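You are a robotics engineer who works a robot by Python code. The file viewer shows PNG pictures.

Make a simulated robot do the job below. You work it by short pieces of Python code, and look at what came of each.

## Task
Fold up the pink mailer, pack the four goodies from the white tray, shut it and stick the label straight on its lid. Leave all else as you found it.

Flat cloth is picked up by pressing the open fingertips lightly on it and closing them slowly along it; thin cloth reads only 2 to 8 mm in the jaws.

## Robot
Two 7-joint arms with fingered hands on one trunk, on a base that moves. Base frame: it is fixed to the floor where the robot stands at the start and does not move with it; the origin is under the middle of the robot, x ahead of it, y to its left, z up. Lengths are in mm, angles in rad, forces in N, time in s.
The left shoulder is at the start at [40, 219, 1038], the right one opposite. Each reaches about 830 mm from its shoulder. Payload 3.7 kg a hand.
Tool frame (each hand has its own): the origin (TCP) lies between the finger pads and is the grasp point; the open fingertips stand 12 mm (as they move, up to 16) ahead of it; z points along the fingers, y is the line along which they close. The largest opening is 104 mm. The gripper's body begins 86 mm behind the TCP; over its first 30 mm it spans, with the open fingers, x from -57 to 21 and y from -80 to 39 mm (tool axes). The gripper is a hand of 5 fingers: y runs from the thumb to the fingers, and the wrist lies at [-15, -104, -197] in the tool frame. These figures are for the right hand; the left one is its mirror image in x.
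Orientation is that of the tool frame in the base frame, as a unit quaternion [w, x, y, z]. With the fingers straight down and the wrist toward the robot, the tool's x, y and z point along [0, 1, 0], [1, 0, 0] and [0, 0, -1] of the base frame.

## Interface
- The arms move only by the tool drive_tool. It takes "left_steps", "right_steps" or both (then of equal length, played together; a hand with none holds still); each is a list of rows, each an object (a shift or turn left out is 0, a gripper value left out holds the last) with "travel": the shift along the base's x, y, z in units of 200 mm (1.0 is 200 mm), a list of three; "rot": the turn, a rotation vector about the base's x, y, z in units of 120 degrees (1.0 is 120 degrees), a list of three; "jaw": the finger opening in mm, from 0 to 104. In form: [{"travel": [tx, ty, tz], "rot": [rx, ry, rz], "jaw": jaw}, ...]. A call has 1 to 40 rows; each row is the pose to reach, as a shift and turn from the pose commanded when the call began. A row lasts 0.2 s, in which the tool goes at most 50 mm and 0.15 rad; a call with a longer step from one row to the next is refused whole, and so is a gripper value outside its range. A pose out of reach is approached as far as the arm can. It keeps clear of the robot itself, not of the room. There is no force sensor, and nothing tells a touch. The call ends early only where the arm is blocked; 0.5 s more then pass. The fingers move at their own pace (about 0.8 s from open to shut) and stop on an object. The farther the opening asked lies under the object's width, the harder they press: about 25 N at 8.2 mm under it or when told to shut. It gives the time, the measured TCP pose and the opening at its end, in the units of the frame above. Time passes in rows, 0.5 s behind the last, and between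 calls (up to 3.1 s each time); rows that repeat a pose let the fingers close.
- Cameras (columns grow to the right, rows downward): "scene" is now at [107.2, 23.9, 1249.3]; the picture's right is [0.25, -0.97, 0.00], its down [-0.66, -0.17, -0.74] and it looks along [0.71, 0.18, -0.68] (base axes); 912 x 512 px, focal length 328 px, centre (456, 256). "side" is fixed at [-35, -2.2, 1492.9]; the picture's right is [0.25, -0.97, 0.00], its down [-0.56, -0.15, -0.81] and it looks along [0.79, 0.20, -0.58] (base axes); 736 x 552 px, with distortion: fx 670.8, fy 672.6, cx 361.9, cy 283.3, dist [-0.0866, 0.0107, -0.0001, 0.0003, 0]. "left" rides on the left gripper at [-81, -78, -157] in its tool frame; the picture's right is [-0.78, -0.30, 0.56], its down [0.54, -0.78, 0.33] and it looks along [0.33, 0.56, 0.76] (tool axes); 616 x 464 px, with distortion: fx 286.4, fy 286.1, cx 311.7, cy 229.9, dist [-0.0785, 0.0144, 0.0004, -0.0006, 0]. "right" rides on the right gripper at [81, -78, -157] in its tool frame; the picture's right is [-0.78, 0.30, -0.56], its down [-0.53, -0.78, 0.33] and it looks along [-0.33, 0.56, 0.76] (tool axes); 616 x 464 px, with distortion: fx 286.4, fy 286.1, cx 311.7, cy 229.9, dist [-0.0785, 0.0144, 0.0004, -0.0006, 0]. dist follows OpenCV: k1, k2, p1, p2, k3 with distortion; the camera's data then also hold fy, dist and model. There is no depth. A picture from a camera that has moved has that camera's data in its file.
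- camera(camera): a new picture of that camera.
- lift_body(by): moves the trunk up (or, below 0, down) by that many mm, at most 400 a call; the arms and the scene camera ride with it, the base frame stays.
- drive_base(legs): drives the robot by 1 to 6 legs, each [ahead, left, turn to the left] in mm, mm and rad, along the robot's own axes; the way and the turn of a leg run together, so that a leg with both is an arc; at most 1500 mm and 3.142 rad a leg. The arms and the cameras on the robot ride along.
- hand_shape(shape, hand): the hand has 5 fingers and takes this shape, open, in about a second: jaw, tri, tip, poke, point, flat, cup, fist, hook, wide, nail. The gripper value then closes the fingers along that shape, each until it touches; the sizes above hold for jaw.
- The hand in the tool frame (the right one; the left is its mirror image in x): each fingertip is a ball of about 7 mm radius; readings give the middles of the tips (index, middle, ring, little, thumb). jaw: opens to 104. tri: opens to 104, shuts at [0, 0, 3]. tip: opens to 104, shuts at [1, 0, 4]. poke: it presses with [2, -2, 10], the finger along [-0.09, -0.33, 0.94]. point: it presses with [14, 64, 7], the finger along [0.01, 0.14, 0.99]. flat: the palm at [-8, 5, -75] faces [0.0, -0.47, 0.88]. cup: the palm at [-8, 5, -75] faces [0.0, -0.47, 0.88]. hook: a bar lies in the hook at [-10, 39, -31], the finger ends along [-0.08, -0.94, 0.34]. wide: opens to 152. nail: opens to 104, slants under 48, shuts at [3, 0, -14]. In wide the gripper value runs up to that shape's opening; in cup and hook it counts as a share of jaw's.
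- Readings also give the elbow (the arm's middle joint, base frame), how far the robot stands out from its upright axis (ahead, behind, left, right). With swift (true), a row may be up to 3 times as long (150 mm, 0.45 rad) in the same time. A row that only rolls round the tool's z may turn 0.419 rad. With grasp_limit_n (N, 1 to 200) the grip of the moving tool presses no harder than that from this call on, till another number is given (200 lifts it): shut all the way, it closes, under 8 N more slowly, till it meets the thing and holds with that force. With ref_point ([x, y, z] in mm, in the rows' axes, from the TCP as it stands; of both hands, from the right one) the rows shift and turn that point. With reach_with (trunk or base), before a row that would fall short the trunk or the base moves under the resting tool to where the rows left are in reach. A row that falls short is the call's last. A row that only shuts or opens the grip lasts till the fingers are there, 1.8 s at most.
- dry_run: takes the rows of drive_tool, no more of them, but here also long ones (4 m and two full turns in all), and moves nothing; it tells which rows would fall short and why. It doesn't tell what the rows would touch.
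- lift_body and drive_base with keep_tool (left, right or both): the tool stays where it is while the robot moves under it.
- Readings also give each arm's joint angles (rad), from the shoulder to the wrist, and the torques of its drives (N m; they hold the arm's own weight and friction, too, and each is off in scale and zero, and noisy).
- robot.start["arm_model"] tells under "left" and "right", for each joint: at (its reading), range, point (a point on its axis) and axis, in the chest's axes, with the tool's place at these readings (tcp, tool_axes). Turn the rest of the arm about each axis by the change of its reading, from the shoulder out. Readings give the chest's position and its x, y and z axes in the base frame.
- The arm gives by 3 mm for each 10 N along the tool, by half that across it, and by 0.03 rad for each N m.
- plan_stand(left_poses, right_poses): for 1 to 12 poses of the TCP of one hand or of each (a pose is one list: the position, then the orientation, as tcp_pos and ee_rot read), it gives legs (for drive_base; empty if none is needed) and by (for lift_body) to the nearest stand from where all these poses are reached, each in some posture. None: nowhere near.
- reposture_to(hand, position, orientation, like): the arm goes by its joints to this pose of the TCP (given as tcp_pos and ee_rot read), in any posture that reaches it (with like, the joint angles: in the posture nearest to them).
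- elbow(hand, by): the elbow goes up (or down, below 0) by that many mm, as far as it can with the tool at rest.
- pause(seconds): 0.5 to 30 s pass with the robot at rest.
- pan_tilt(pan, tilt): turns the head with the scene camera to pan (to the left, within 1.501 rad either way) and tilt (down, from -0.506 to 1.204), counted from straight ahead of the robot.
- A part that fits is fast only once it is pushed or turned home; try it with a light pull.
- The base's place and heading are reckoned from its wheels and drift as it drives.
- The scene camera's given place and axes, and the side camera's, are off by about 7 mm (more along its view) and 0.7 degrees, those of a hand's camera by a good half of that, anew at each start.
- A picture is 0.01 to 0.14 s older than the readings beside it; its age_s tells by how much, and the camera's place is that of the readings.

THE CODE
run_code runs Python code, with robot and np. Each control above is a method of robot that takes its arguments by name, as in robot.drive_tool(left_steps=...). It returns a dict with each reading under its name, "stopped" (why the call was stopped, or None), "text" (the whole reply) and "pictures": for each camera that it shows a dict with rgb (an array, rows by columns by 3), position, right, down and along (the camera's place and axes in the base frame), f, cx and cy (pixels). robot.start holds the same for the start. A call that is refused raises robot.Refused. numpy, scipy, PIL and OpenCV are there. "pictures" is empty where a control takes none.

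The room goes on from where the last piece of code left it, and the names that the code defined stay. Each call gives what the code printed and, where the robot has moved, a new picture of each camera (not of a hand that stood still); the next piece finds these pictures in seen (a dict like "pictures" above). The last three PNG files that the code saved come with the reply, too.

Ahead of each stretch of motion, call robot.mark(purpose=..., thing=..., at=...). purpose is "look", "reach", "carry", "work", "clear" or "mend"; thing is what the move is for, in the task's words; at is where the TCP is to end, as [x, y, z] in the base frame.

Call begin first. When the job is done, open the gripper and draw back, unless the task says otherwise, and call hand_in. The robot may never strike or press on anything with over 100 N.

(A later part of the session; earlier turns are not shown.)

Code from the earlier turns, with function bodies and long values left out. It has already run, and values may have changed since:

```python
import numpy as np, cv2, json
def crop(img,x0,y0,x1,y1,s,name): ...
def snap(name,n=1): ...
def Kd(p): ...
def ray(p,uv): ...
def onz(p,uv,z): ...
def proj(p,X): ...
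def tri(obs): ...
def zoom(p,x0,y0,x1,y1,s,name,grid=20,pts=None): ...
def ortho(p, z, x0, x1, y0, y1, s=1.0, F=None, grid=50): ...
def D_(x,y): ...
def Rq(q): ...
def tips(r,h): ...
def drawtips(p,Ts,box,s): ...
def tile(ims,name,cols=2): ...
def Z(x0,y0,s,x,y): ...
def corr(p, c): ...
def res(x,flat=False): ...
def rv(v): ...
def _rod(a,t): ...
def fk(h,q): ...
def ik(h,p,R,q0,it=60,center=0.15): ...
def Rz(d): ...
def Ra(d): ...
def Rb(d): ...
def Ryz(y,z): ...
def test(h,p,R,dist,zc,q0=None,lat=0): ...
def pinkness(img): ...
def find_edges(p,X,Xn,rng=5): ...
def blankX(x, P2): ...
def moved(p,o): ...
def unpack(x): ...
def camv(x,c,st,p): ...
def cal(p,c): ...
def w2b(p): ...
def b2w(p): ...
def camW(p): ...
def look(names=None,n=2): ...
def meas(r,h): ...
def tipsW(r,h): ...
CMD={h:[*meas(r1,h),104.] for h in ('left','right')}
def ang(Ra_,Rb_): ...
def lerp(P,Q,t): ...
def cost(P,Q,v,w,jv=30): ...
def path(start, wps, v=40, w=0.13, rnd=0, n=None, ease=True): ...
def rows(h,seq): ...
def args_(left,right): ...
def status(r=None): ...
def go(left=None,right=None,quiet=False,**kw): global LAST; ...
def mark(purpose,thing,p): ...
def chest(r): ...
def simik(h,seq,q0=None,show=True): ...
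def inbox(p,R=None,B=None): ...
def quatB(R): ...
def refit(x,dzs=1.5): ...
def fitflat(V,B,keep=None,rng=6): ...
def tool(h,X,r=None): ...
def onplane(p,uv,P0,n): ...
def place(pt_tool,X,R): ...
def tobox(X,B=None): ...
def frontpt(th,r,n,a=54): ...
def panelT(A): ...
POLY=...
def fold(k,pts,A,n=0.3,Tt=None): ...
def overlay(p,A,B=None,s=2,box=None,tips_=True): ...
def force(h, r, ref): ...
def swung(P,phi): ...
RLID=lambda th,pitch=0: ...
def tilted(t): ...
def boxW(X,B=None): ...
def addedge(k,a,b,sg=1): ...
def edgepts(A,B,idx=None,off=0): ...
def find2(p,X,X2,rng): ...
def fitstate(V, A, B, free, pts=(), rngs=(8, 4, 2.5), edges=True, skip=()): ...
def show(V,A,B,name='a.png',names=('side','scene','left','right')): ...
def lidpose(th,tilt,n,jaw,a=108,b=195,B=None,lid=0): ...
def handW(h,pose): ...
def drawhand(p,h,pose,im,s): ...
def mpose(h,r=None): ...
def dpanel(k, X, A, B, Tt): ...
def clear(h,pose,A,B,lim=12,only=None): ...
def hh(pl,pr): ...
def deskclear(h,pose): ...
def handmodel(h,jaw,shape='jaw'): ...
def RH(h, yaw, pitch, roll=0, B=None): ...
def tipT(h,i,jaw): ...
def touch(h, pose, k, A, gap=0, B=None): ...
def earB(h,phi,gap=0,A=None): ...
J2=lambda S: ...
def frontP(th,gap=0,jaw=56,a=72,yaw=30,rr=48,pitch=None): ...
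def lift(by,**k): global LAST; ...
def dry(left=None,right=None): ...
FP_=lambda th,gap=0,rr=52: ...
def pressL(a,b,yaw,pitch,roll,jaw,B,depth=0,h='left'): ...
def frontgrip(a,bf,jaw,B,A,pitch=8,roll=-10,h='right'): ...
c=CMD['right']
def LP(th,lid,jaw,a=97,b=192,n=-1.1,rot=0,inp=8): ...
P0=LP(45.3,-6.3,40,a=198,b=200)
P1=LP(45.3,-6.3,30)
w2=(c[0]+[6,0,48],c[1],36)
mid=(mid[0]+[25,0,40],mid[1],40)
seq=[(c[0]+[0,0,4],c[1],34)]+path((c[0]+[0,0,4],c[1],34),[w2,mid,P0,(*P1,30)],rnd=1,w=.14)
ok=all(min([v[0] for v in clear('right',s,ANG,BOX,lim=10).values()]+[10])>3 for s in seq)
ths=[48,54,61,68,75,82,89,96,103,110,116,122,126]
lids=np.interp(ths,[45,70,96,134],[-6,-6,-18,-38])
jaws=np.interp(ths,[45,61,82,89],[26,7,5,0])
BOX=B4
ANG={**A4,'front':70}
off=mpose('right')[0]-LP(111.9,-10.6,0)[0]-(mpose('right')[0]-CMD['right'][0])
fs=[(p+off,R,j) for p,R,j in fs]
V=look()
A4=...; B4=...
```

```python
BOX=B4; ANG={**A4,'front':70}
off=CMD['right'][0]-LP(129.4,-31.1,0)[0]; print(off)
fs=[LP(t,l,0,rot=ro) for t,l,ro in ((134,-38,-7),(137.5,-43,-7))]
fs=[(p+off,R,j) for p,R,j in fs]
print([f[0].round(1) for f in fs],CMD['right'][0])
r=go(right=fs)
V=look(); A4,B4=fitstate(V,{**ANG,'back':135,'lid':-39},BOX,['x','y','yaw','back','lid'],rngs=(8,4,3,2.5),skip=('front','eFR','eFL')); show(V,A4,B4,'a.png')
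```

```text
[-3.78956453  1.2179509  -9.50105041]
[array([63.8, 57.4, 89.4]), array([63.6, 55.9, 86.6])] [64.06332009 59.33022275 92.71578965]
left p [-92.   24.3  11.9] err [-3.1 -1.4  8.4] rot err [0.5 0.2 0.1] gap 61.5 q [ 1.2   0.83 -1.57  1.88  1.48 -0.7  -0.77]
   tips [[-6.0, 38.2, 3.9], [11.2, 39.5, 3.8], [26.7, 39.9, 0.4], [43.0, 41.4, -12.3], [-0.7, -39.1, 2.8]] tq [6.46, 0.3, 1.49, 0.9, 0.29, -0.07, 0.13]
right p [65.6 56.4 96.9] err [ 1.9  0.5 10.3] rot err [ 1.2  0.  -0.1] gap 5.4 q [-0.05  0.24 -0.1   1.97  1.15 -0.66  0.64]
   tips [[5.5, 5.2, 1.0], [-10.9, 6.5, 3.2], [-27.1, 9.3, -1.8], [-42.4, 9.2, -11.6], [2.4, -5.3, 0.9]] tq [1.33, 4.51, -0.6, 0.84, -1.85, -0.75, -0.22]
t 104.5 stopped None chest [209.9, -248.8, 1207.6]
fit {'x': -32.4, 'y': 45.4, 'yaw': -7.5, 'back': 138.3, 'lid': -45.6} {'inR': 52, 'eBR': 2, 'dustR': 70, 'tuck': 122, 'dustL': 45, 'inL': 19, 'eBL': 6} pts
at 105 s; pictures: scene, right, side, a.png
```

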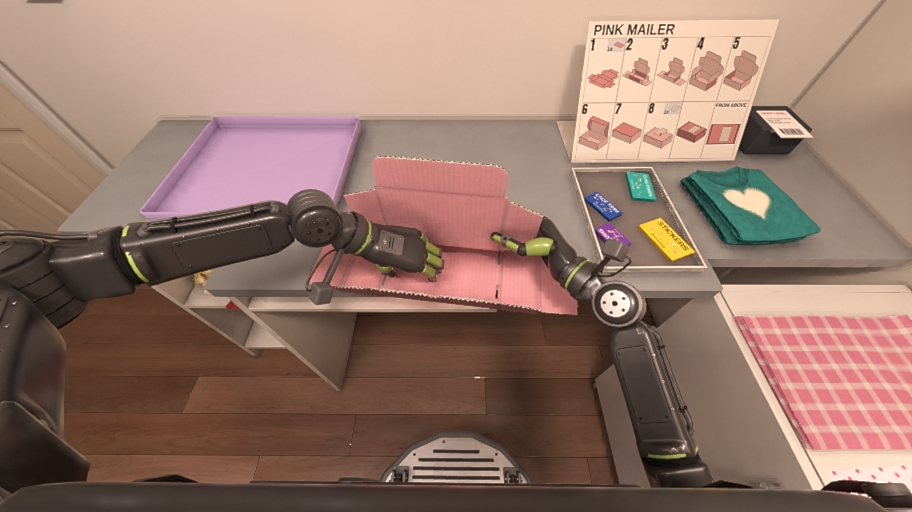

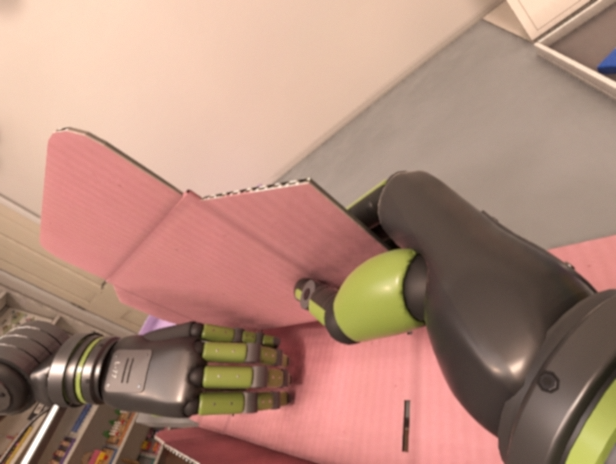

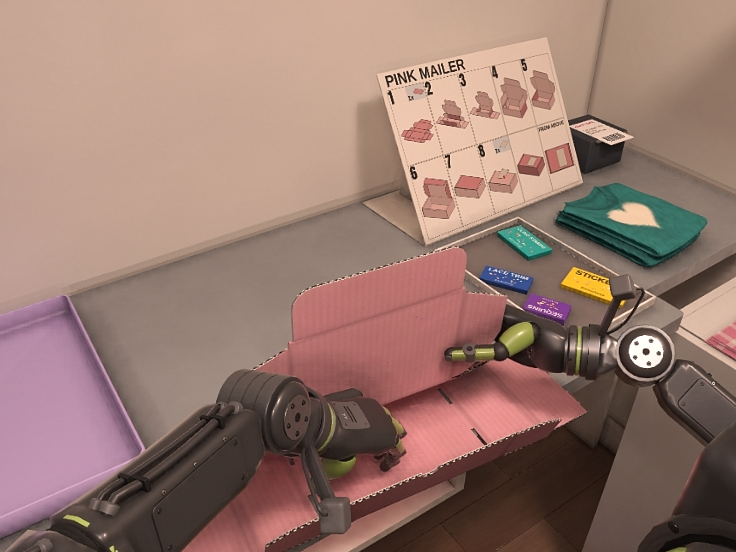

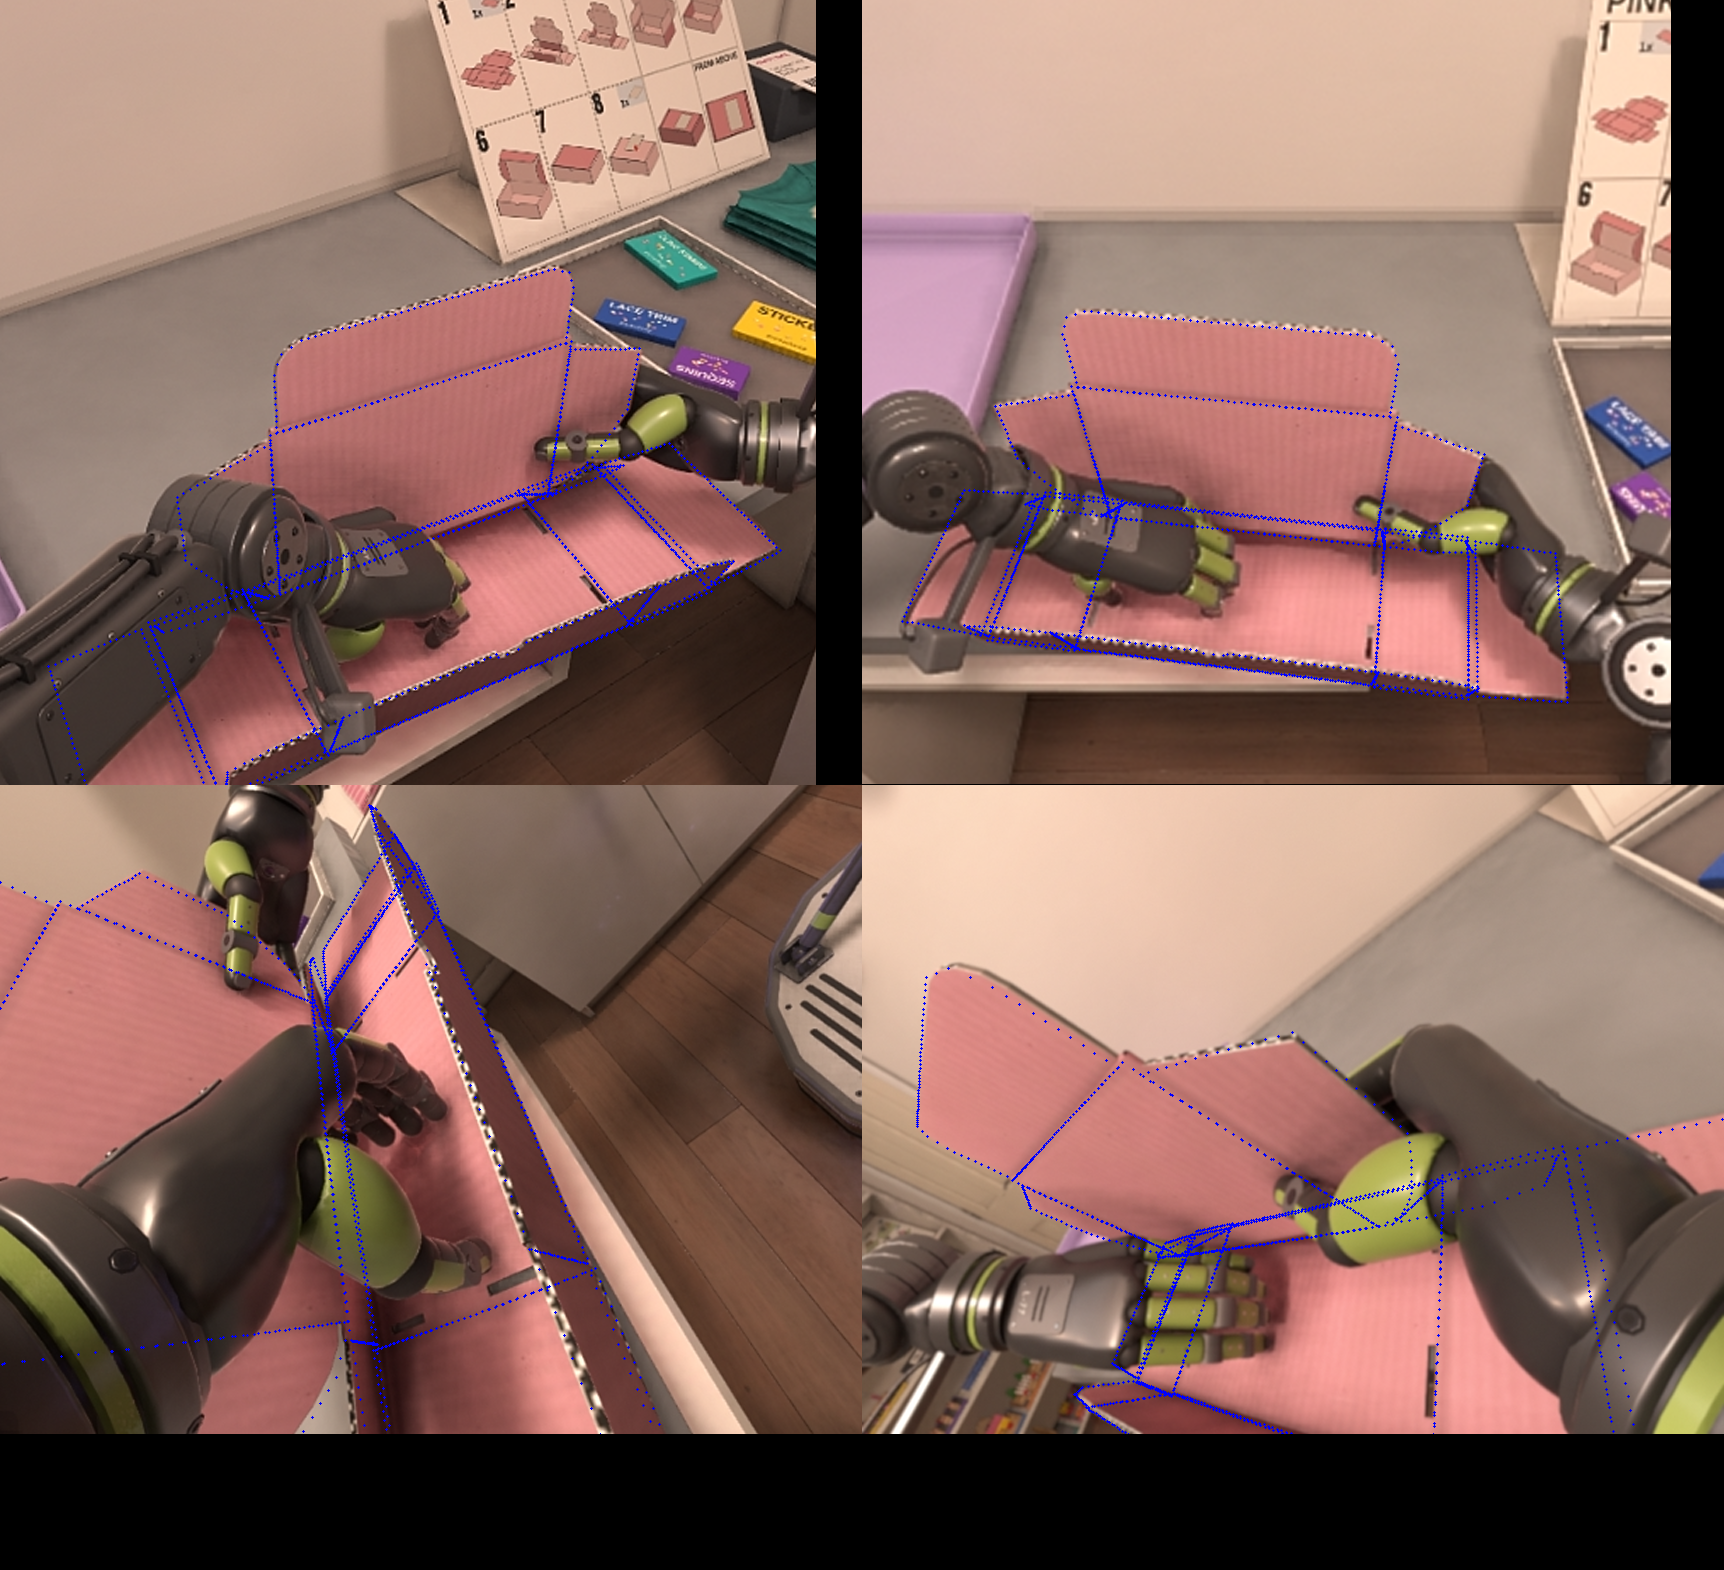

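```python
BOX=B4; ANG={**A4,'front':70}
ths=[132,122,112,102,93,85,78,72,69]
lids=[-38,-28,-19,-12,-8,-6,-6,-6,-6]; jaws=[0,6,9,12,18,26,34,40,44]; dz=[-6,-2,0,0,0,0,0,0,0]
fs=[LP(t,l,j,rot=np.interp(t,[100,132],[0,-6])) for t,l,j in zip(ths,lids,jaws)]
fs=[(p+np.array([-2,0,d-1.5]),R,j) for (p,R,j),d in zip(fs,dz)]
mark('clear','back wall of the pink mailer',fs[-1][0])
r=go(right=fs)
V=look(); A4,B4=fitstate(V,{**ANG,'back':70,'lid':-6},BOX,['x','y','yaw','back','lid'],rngs=(14,8,4,3,2.5),skip=('front','eFR','eFL')); show(V,A4,B4,'a.png')
print(clear('right',mpose('right'),A4,B4,lim=25))
```

```text
left p [-90.1  24.   12.7] err [-1.3 -1.7  9.2] rot err [0.3 0.3 0.2] gap 66.3 q [ 1.21  0.83 -1.57  1.88  1.47 -0.71 -0.76]
   tips [[-5.7, 39.8, 4.1], [11.2, 39.5, 3.8], [26.7, 39.9, 0.4], [43.0, 41.4, -12.3], [-0.2, -40.7, 3.2]] tq [6.49, 1.74, 1.19, -1.69, -0.31, -0.3, -0.08]
right p [ 80.6 156.6 110.1] err [2.4 2.8 4. ] rot err [-0.3 -0.  -0. ] gap 44.7 q [ 0.37  0.24 -0.11  1.68  0.98 -1.07  1.18]
   tips [[5.6, 29.8, 3.8], [-10.7, 29.6, 3.5], [-28.6, 29.0, 0.1], [-42.5, 30.7, -13.2], [-0.2, -28.9, 3.0]] tq [14.59, 2.28, 0.4, 4.71, 0.7, 1.06, -0.01]
t 106.9 stopped None chest [211.7, -250.6, 1208.0]
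fit {'x': -31.3, 'y': 48.4, 'yaw': -7.0, 'back': 67.0, 'lid': -14.9} {'inR': 61, 'eBR': 50, 'dustR': 76, 'tuck': 113, 'dustL': 66, 'inL': 31, 'eBL': 22} pts 
{'back': (20.3, (-43, 31, -12)), 'lid': (5.1, (6, 29, 4)), 'eBR': (11.6, (-47, 20, -62)), 'dustR': (-7.7, (9, 28, -67))}
at 107 s; pictures: scene, right, left, side, a.png
```

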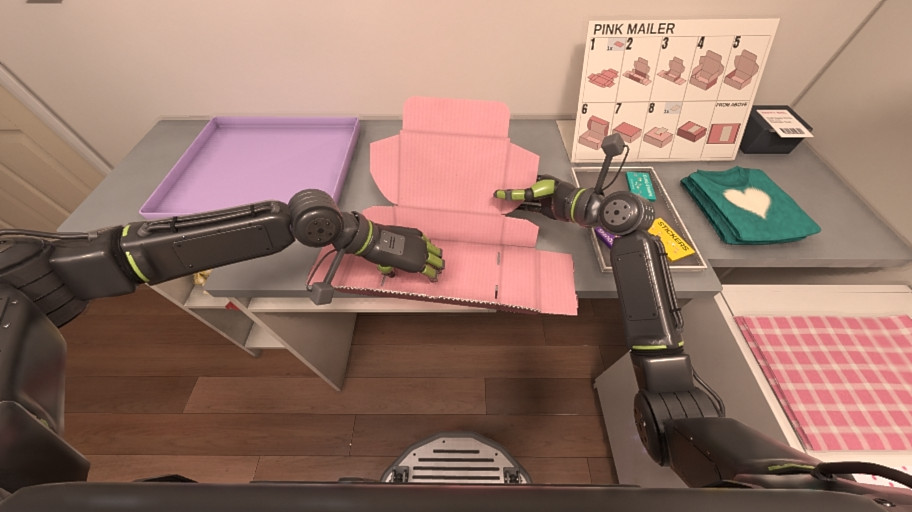

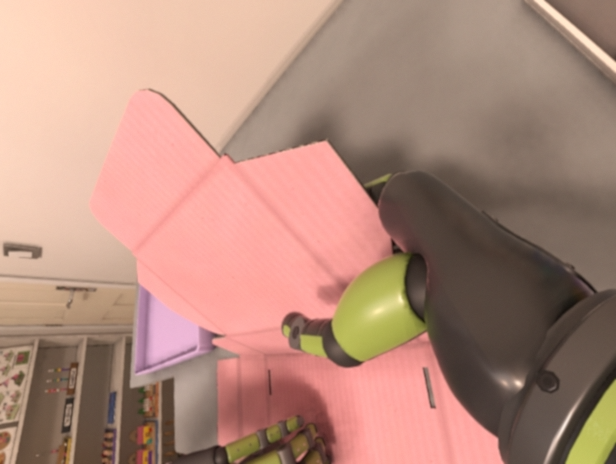

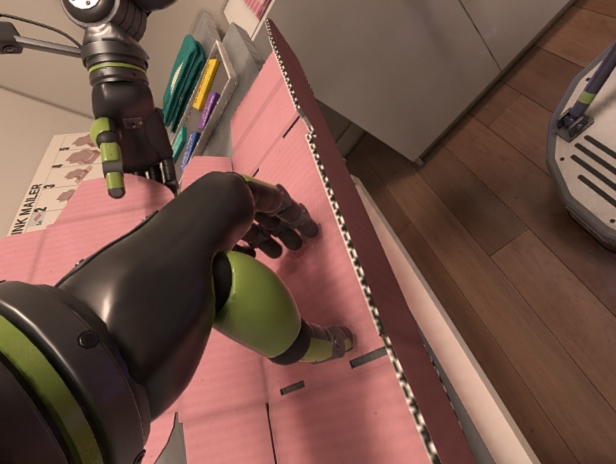

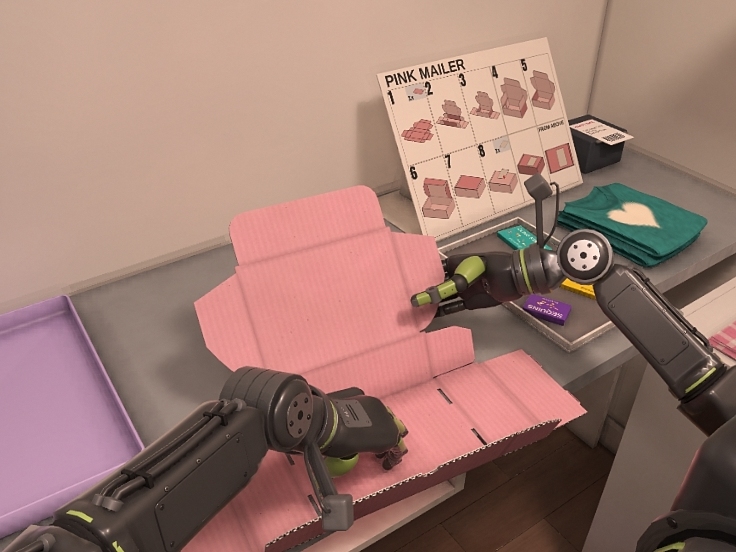

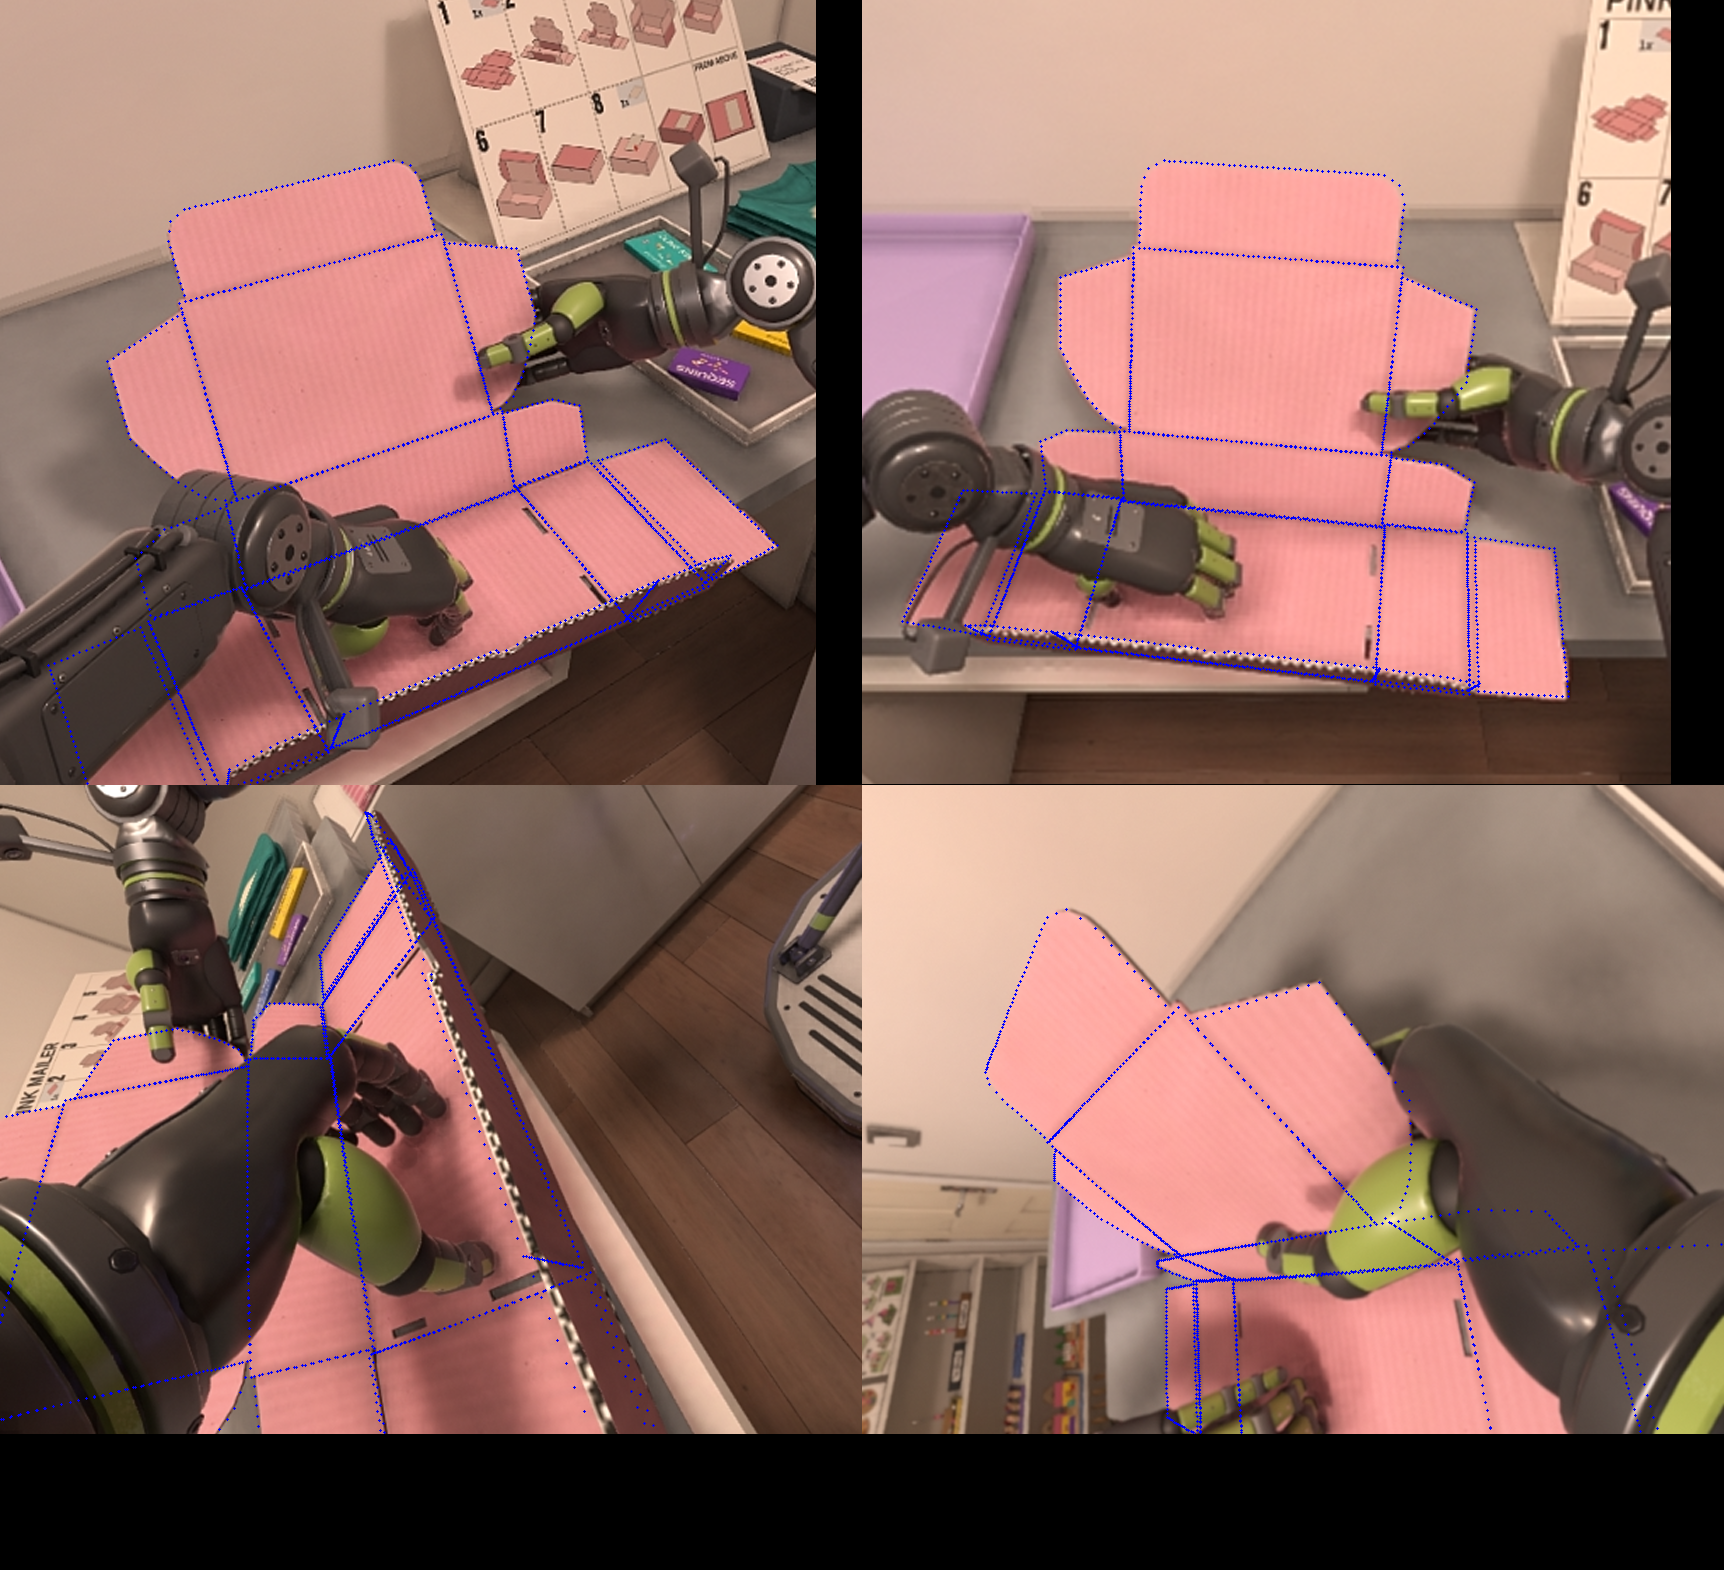

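```python
BOX=B4; ANG={**A4,'front':68}
def flatof(k,X,A,B=None):
    M=panelT(A)[k]; q=(tobox(X,B)-M[:3,3])@M[:3,:3]; return np.r_[q[:2]/1.005,q[2]]
def push(h,pose,k,A,phi0,key=None,B=None,zmin=-130):
    B=B or BOX; key=key or k; C,Rr,Ct=handW(h,pose); m=Ct[:,2]>zmin; C,Rr,Ct=C[m],Rr[m],Ct[m]; last=None
    for phi in np.arange(phi0,185,1.):
        A_={**A,key:phi}; d=dpanel(k,C,A_,B,panelT(A_))-Rr; i=d.argmin()
        if d[i]>=0: return phi,round(float(d[i]),1),tuple(int(a) for a in Ct[i]),flatof(k,C[i],A_,B).round(0)
    return None
def earpose(h,k,phi,r,ht,R,jaw,A,i=0,gap=0,B=None):
    sa=1 if k[2]=='R' else -1; sb=1 if k[1]=='B' else -1
    X=boxW(fold(k,(sa*(112.5+r),sb*(74+ht)),{**A,k:phi},n=-9.4-gap),B or BOX)[0]
    return (place(tipT(h,i,jaw),X,R),R,jaw)
phis=[0,20,40,60,80,100,120,140,155,166]
sw=[]
for f in phis:
    wall=67+8*np.cos(np.radians(f))*min(1,f/30)
    R=RH('right',np.interp(f,[0,90,166],[12,8,0]),np.interp(f,[0,90,166],[-6,4,14]),np.interp(f,[0,90,166],[-4,0,4]))
    P=earpose('right','eBR',f,np.interp(f,[0,90,166],[50,46,52]),np.interp(f,[0,90,166],[40,30,30]),R,60,{**ANG,'back':wall}); sw.append(P)
    A={**ANG,'back':wall}; res=push('right',P,'eBR',A,max(0,f-5))
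    print(f,tobox(P[0]).round(0),res,clear('right',P,{**A,'eBR':res[0]},BOX,lim=12,only=[k for k in POLY if k!='eBR']),round(hh(CMD['left'],P)))
o=simik('right',sw)
```

```text
0 [177.  64.  40.] (np.float64(0.0), 0.3, (6, 37, 4), array([162., 114.,  -9.])) {'dustR': (9.0, (8, 45, -42))} 170
20 [176.  43.  44.] (np.float64(20.0), 0.3, (6, 37, 4), array([162., 112.,  -9.])) {} 166
40 [168.  26.  45.] (np.float64(42.0), 0.3, (7, 46, -22), array([157., 137., -11.])) {} 157
60 [156.  15.  46.] (np.float64(66.0), 0.7, (8, 46, -27), array([159., 140., -11.])) {} 143
80 [141.   9.  47.] (np.float64(86.0), 0.3, (8, 46, -27), array([162., 138., -11.])) {} 128
100 [124.   7.  47.] (np.float64(104.0), 0.5, (7, 46, -22), array([164., 131., -11.])) {} 109
120 [105.  10.  46.] (np.float64(122.0), 0.3, (7, 45, -11), array([163., 122., -10.])) {} 89
140 [88. 18. 42.] (np.float64(140.0), 0.3, (6, 37, 4), array([162., 104.,  -9.])) {} 69
155 [77. 27. 36.] (np.float64(155.0), 0.3, (6, 37, 4), array([164., 104.,  -9.])) {} 51
166 [70. 35. 31.] (np.float64(166.0), 0.3, (6, 37, 4), array([164., 104.,  -9.])) {'base': (11.7, (0, -37, 3))} 36
right max err 0.0 0.000 min margin 0.29 at row 8 [ 0.74  0.35 -1.15  1.97 -0.01 -1.72  1.2 ] end [ 0.74  0.32 -1.16  1.92 -0.07 -1.71  1.21]
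at 107 s; pictures: none, as the robot has not moved
```

```python
def backear(f,gap=0,jaw=60,h='right',A=None,dw=8):
    A=A or ANG; k='eBR' if h=='right' else 'eBL'
    wall=A['back']+dw*np.cos(np.radians(f))*min(1,f/30)
    R=RH(h,np.interp(f,[0,90,166],[12,8,0]),np.interp(f,[0,90,166],[-6,4,14]),np.interp(f,[0,50,110,166],[-6,-10,-8,2]))
    return earpose(h,k,f,np.interp(f,[0,90,166],[50,48,54]),np.interp(f,[0,90,166],[42,32,33]),R,jaw,{**A,'back':wall},gap=gap)
c=CMD['right']; S0=backear(0,gap=9,jaw=64)
m1=lerp(c,S0,.12); m1=(inbox((150,136,100)),m1[1],56)
m2=lerp(c,S0,.55); m2=(inbox((195,112,80)),m2[1],66)
seq=path(c,[m1,m2,S0],rnd=2,w=.14)
for s in seq: print(tobox(s[0]).round(0),clear('right',s,ANG,BOX,lim=10),deskclear('right',s)[0])
o=simik('right',seq)
sw=[backear(f) for f in (0,14,30,47,64,81,98,114,129,142,152,158)]
for f,P in zip((0,14,30,47,64,81,98,114,129,142,152,158),sw):
    A={**ANG,'back':67+8*np.cos(np.radians(f))*min(1,f/30)}; res=push('right',P,'eBR',A,max(0,f-5)); print(f,res,clear('right',P,{**A,'eBR':res[0]},BOX,lim=12,only=[k for k in POLY if k!='eBR']))
dry(right=seq+sw)
```

```text
[114. 124. 104.] {'dustR': (5.1, (9, 31, -62))} 49.6
[143. 131. 100.] {} 46.8
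[158. 129.  95.] {} 46.6
[170. 125.  91.] {} 46.2
[179. 120.  87.] {} 46.8
[185. 114.  81.] {} 47.1
[188. 107.  75.] {} 46.3
[188. 100.  68.] {} 42.6
[186.  92.  60.] {} 38.5
[183.  84.  51.] {} 33.8
[179.  75.  43.] {'dustR': (8.2, (9, 40, -50))} 27.6
[178.  71.  39.] {'eBR': (9.3, (6, 39, 4)), 'dustR': (7.3, (9, 40, -50))} 24.2
right max err 0.0 0.000 min margin 0.61 at row 11 [ 0.78  0.67 -0.84  1.83  0.71 -1.4   0.79] end [ 0.78  0.67 -0.84  1.83  0.71 -1.4   0.79]
0 (np.float64(0.0), 0.3, (6, 37, 4), array([162., 116.,  -9.])) {'dustR': (9.2, (8, 45, -42))}
14 (np.float64(14.0), 0.3, (6, 37, 4), array([162., 114.,  -9.])) {}
30 (np.float64(30.0), 0.3, (6, 37, 4), array([162., 113.,  -9.])) {}
47 (np.float64(47.0), 0.3, (6, 37, 4), array([161., 111.,  -9.])) {}
64 (np.float64(65.0), 0.8, (7, 46, -22), array([161., 137., -11.])) {}
81 (np.float64(82.0), 0.5, (7, 46, -22), array([163., 135., -11.])) {}
98 (np.float64(99.0), 0.4, (7, 45, -11), array([161., 124., -10.])) {}
114 (np.float64(114.0), 0.1, (7, 45, -11), array([164., 124., -10.])) {}
129 (np.float64(129.0), 0.3, (6, 37, 4), array([164., 107.,  -9.])) {}
142 (np.float64(142.0), 0.3, (6, 37, 4), array([165., 107.,  -9.])) {}
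152 (np.float64(152.0), 0.3, (6, 37, 4), array([165., 107.,  -9.])) {}
158 (np.float64(158.0), 0.3, (6, 37, 4), array([166., 107.,  -9.])) {}
24 rows: every row is in reach
at 107 s; pictures: scene, side
```

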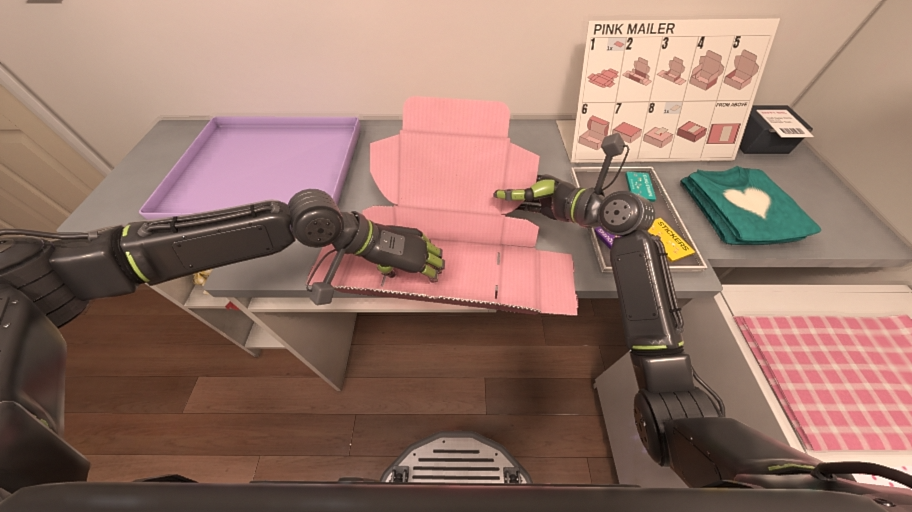

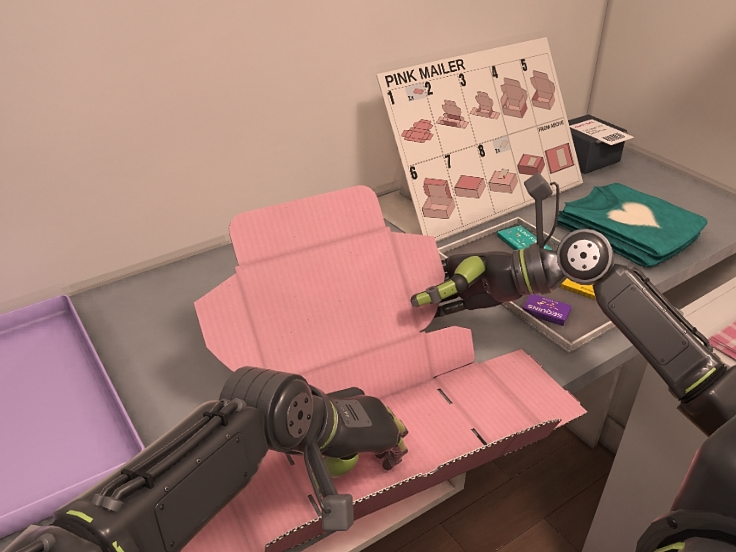

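```python
mark('reach','back right ear of the pink mailer',S0[0])
r=go(right=seq)
V=look(); A4,B4=fitstate(V,ANG,BOX,['x','y','yaw','back','lid'],rngs=(8,4,3,2.5),skip=('front','eFR','eFL')); show(V,A4,B4,'a.png')
print(clear('right',mpose('right'),A4,B4,lim=25))
```

```text
left p [-90.8  25.8  12.7] err [-1.9  0.1  9.2] rot err [0.1 0.4 0.4] gap 62.5 q [ 1.21  0.83 -1.57  1.88  1.47 -0.7  -0.75]
   tips [[-6.3, 38.9, 3.9], [11.2, 39.5, 3.8], [26.7, 39.9, 0.4], [43.0, 41.4, -12.3], [0.3, -40.3, 3.5]] tq [6.84, 1.29, 1.26, -0.42, -0.17, -0.21, -0.12]
right p [157.   98.4  40. ] err [3.4 1.2 1.4] rot err [ 0.1  0.  -0. ] gap 62.8 q [ 0.65  0.56 -0.62  1.84  0.62 -1.5   0.65]
   tips [[6.1, 39.5, 4.4], [-11.2, 39.2, 4.2], [-28.2, 39.9, -0.3], [-42.2, 41.9, -13.5], [-0.1, -40.2, 2.9]] tq [15.33, 3.39, 2.43, 3.2, -0.4, 0.98, 0.0]
t 109.8 stopped None chest [211.7, -250.3, 1208.0]
fit {'x': -31.4, 'y': 49.2, 'yaw': -6.9, 'back': 60.4, 'lid': -19.2} {'inR': 67, 'eBR': 70, 'dustR': 87, 'tuck': 96, 'dustL': 54, 'inL': 14, 'eBL': 15} pts 
{'eBR': (4.3, (6, 39, 4)), 'dustR': (12.4, (8, 48, -38))}
at 110 s; pictures: scene, right, left, side, a.png
```

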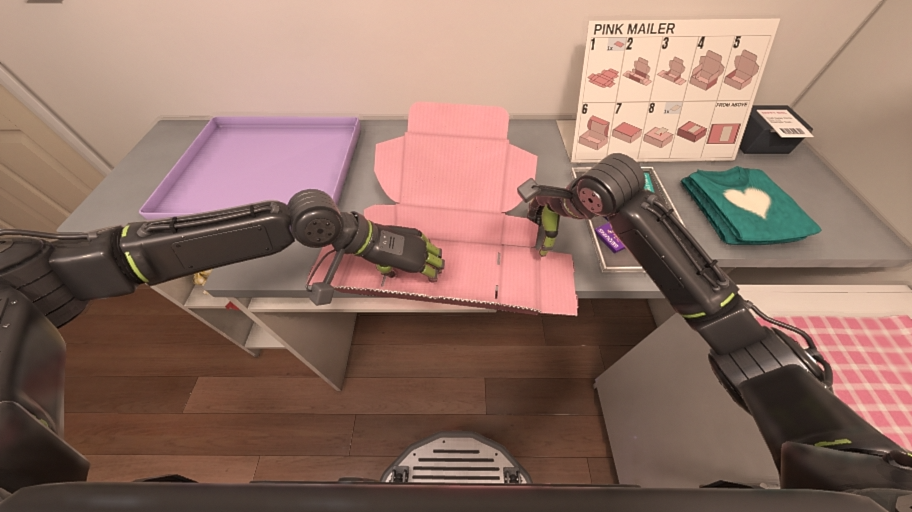

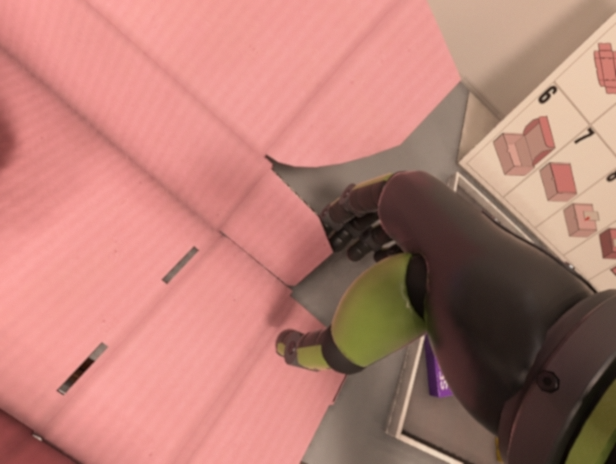

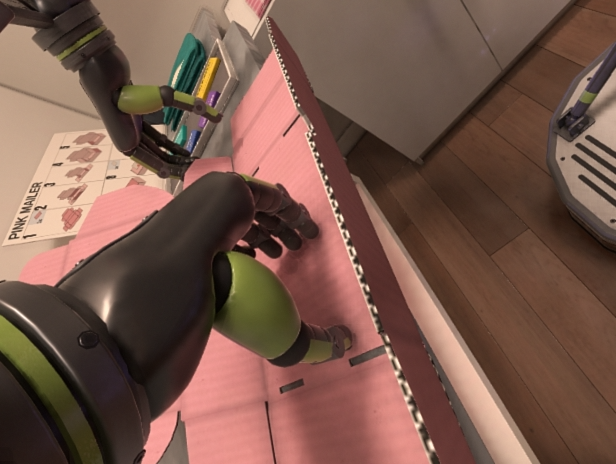

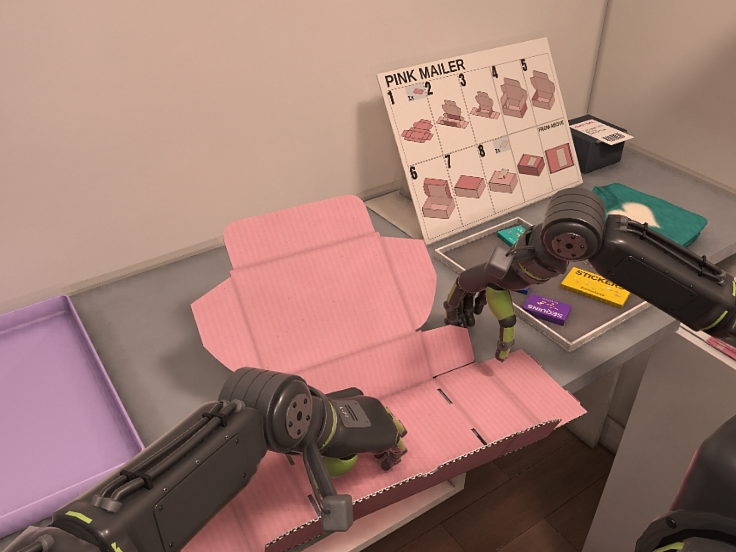

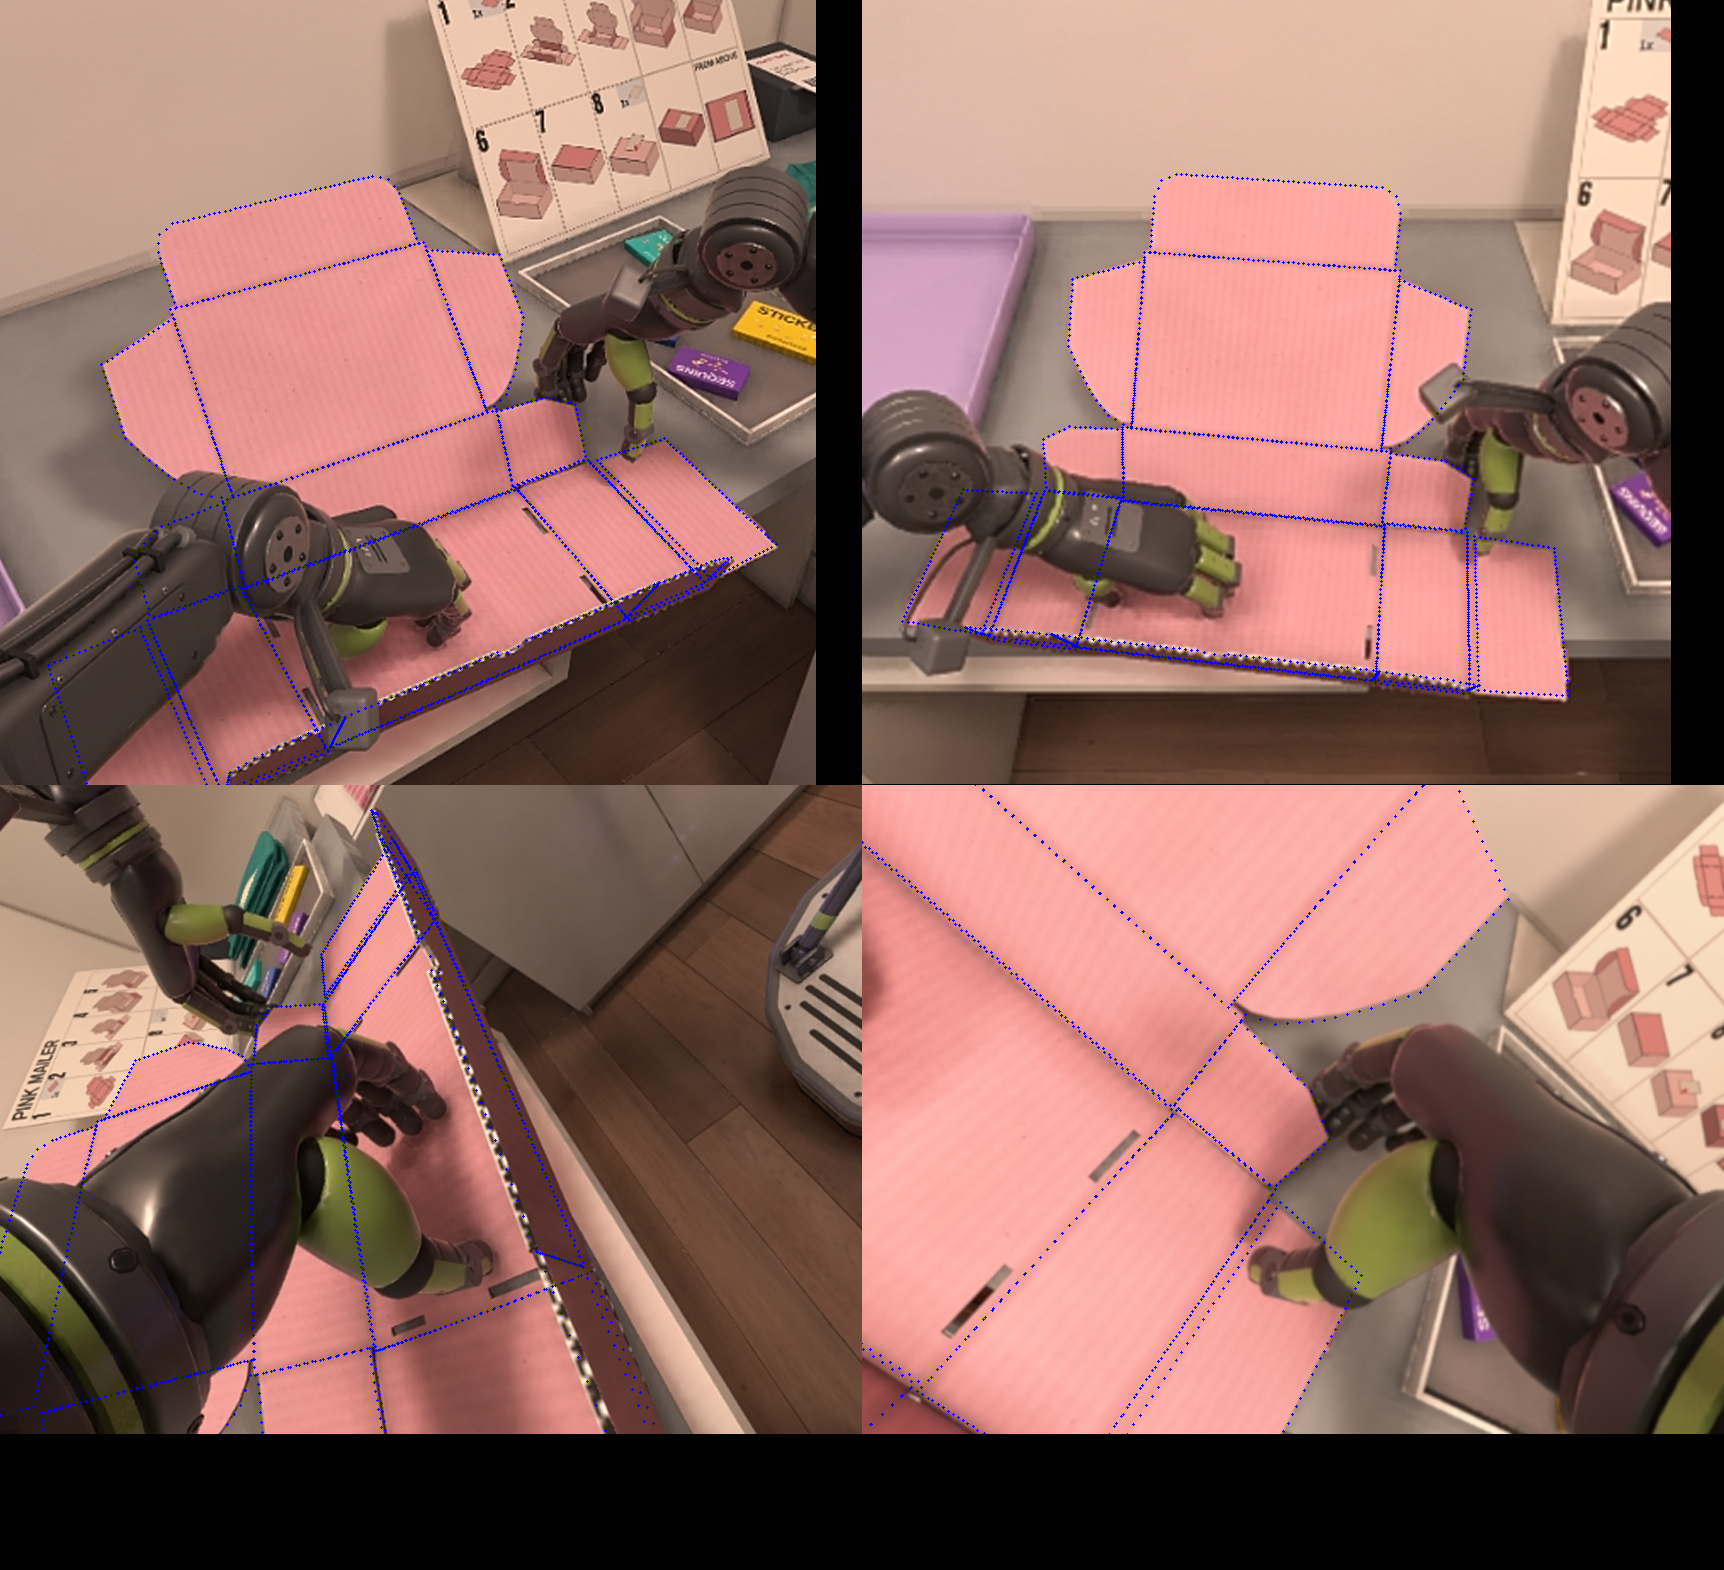

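```python
BOX=B4; ANG={**A4,'front':68}
FS=(6,20,36,52,68,84,100,116,130,142,152,158)
sw=[backear(f) for f in FS]
for f,P in zip(FS,sw):
    A={**ANG,'back':ANG['back']+8*np.cos(np.radians(f))*min(1,f/30)}; res=push('right',P,'eBR',A,max(0,f-5)); print(f,tobox(P[0]).round(0),res,clear('right',P,{**A,'eBR':res[0]},BOX,lim=12,only=[k for k in POLY if k!='eBR']),round(hh(mpose('left'),P)))
sw=[(p-np.array([2,0,0]),R,j) for p,R,j in sw]
mark('work','back right ear of the pink mailer',sw[-1][0])
r=go(right=sw)
V=look(); A4,B4=fitstate(V,{**ANG,'back':52,'eBR':156},BOX,['x','y','yaw','back','lid','eBR'],rngs=(12,8,4,3,2.5),skip=('front','eFR','eFL')); show(V,A4,B4,'a.png')
print(clear('right',mpose('right'),A4,B4,lim=25))
```

```text
6 [178.  62.  41.] (np.float64(7.0), 0.5, (7, 46, -17), array([161., 138., -10.])) {} 173
20 [176.  48.  45.] (np.float64(20.0), 0.0, (7, 46, -17), array([161., 137., -10.])) {} 170
36 [171.  34.  47.] (np.float64(37.0), 0.7, (7, 46, -22), array([162., 140., -10.])) {} 162
52 [163.  24.  49.] (np.float64(53.0), 0.1, (7, 46, -22), array([163., 138., -10.])) {} 152
68 [152.  17.  51.] (np.float64(70.0), 0.5, (7, 46, -22), array([164., 136., -11.])) {} 140
84 [139.  13.  52.] (np.float64(85.0), 0.2, (7, 45, -11), array([161., 125., -10.])) {} 126
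100 [124.  12.  52.] (np.float64(101.0), 0.9, (7, 45, -11), array([163., 124., -11.])) {} 111
116 [109.  15.  52.] (np.float64(116.0), 0.3, (6, 37, 4), array([163., 106.,  -9.])) {} 95
130 [95. 19. 49.] (np.float64(130.0), 0.3, (6, 37, 4), array([164., 107.,  -9.])) {} 80
142 [85. 25. 46.] (np.float64(142.0), 0.3, (6, 37, 4), array([165., 107.,  -9.])) {} 68
152 [77. 31. 41.] (np.float64(152.0), 0.3, (6, 37, 4), array([165., 107.,  -9.])) {} 60
158 [73. 35. 38.] (np.float64(158.0), 0.3, (6, 37, 4), array([166., 107.,  -9.])) {} 50
left p [-91.1  25.7  12.7] err [-2.3  0.   9.2] rot err [0.4 0.2 0.4] gap 62.2 q [ 1.21  0.83 -1.57  1.88  1.47 -0.7  -0.76]
   tips [[-6.3, 38.9, 3.9], [11.2, 39.5, 3.8], [26.7, 39.9, 0.4], [43.0, 41.4, -12.3], [0.3, -40.3, 3.5]] tq [6.47, 1.28, 1.39, -0.45, -0.18, -0.21, -0.13]
right p [45.1 76.8 41.1] err [1.8 1.8 2.8] rot err [ 0.1  0.1 -0.1] gap 58.5 q [ 0.58  0.27 -0.93  1.97 -0.13 -1.66  1.01]
   tips [[5.5, 36.5, 3.0], [-11.3, 37.0, 4.2], [-27.2, 37.8, -0.1], [-41.5, 39.2, -12.8], [-0.2, -38.1, 2.8]] tq [12.92, -1.0, 2.01, 3.9, -1.07, 0.89, 0.04]
t 112.8 stopped None chest [210.9, -249.6, 1208.4]
fit {'x': -32.7, 'y': 48.6, 'yaw': -7.1, 'back': 51.2, 'lid': -20.9, 'eBR': 192.6} {'inR': 59, 'dustR': 72, 'tuck': 108, 'dustL': 54, 'inL': 15, 'eBL': 20, 'eBR': 1} pts 
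{'base': (22.0, (0, -37, 3)), 'back': (20.6, (-11, 37, 4)), 'lid': (23.7, (-11, 50, -9))}
at 113 s; pictures: scene, right, side, a.png
```

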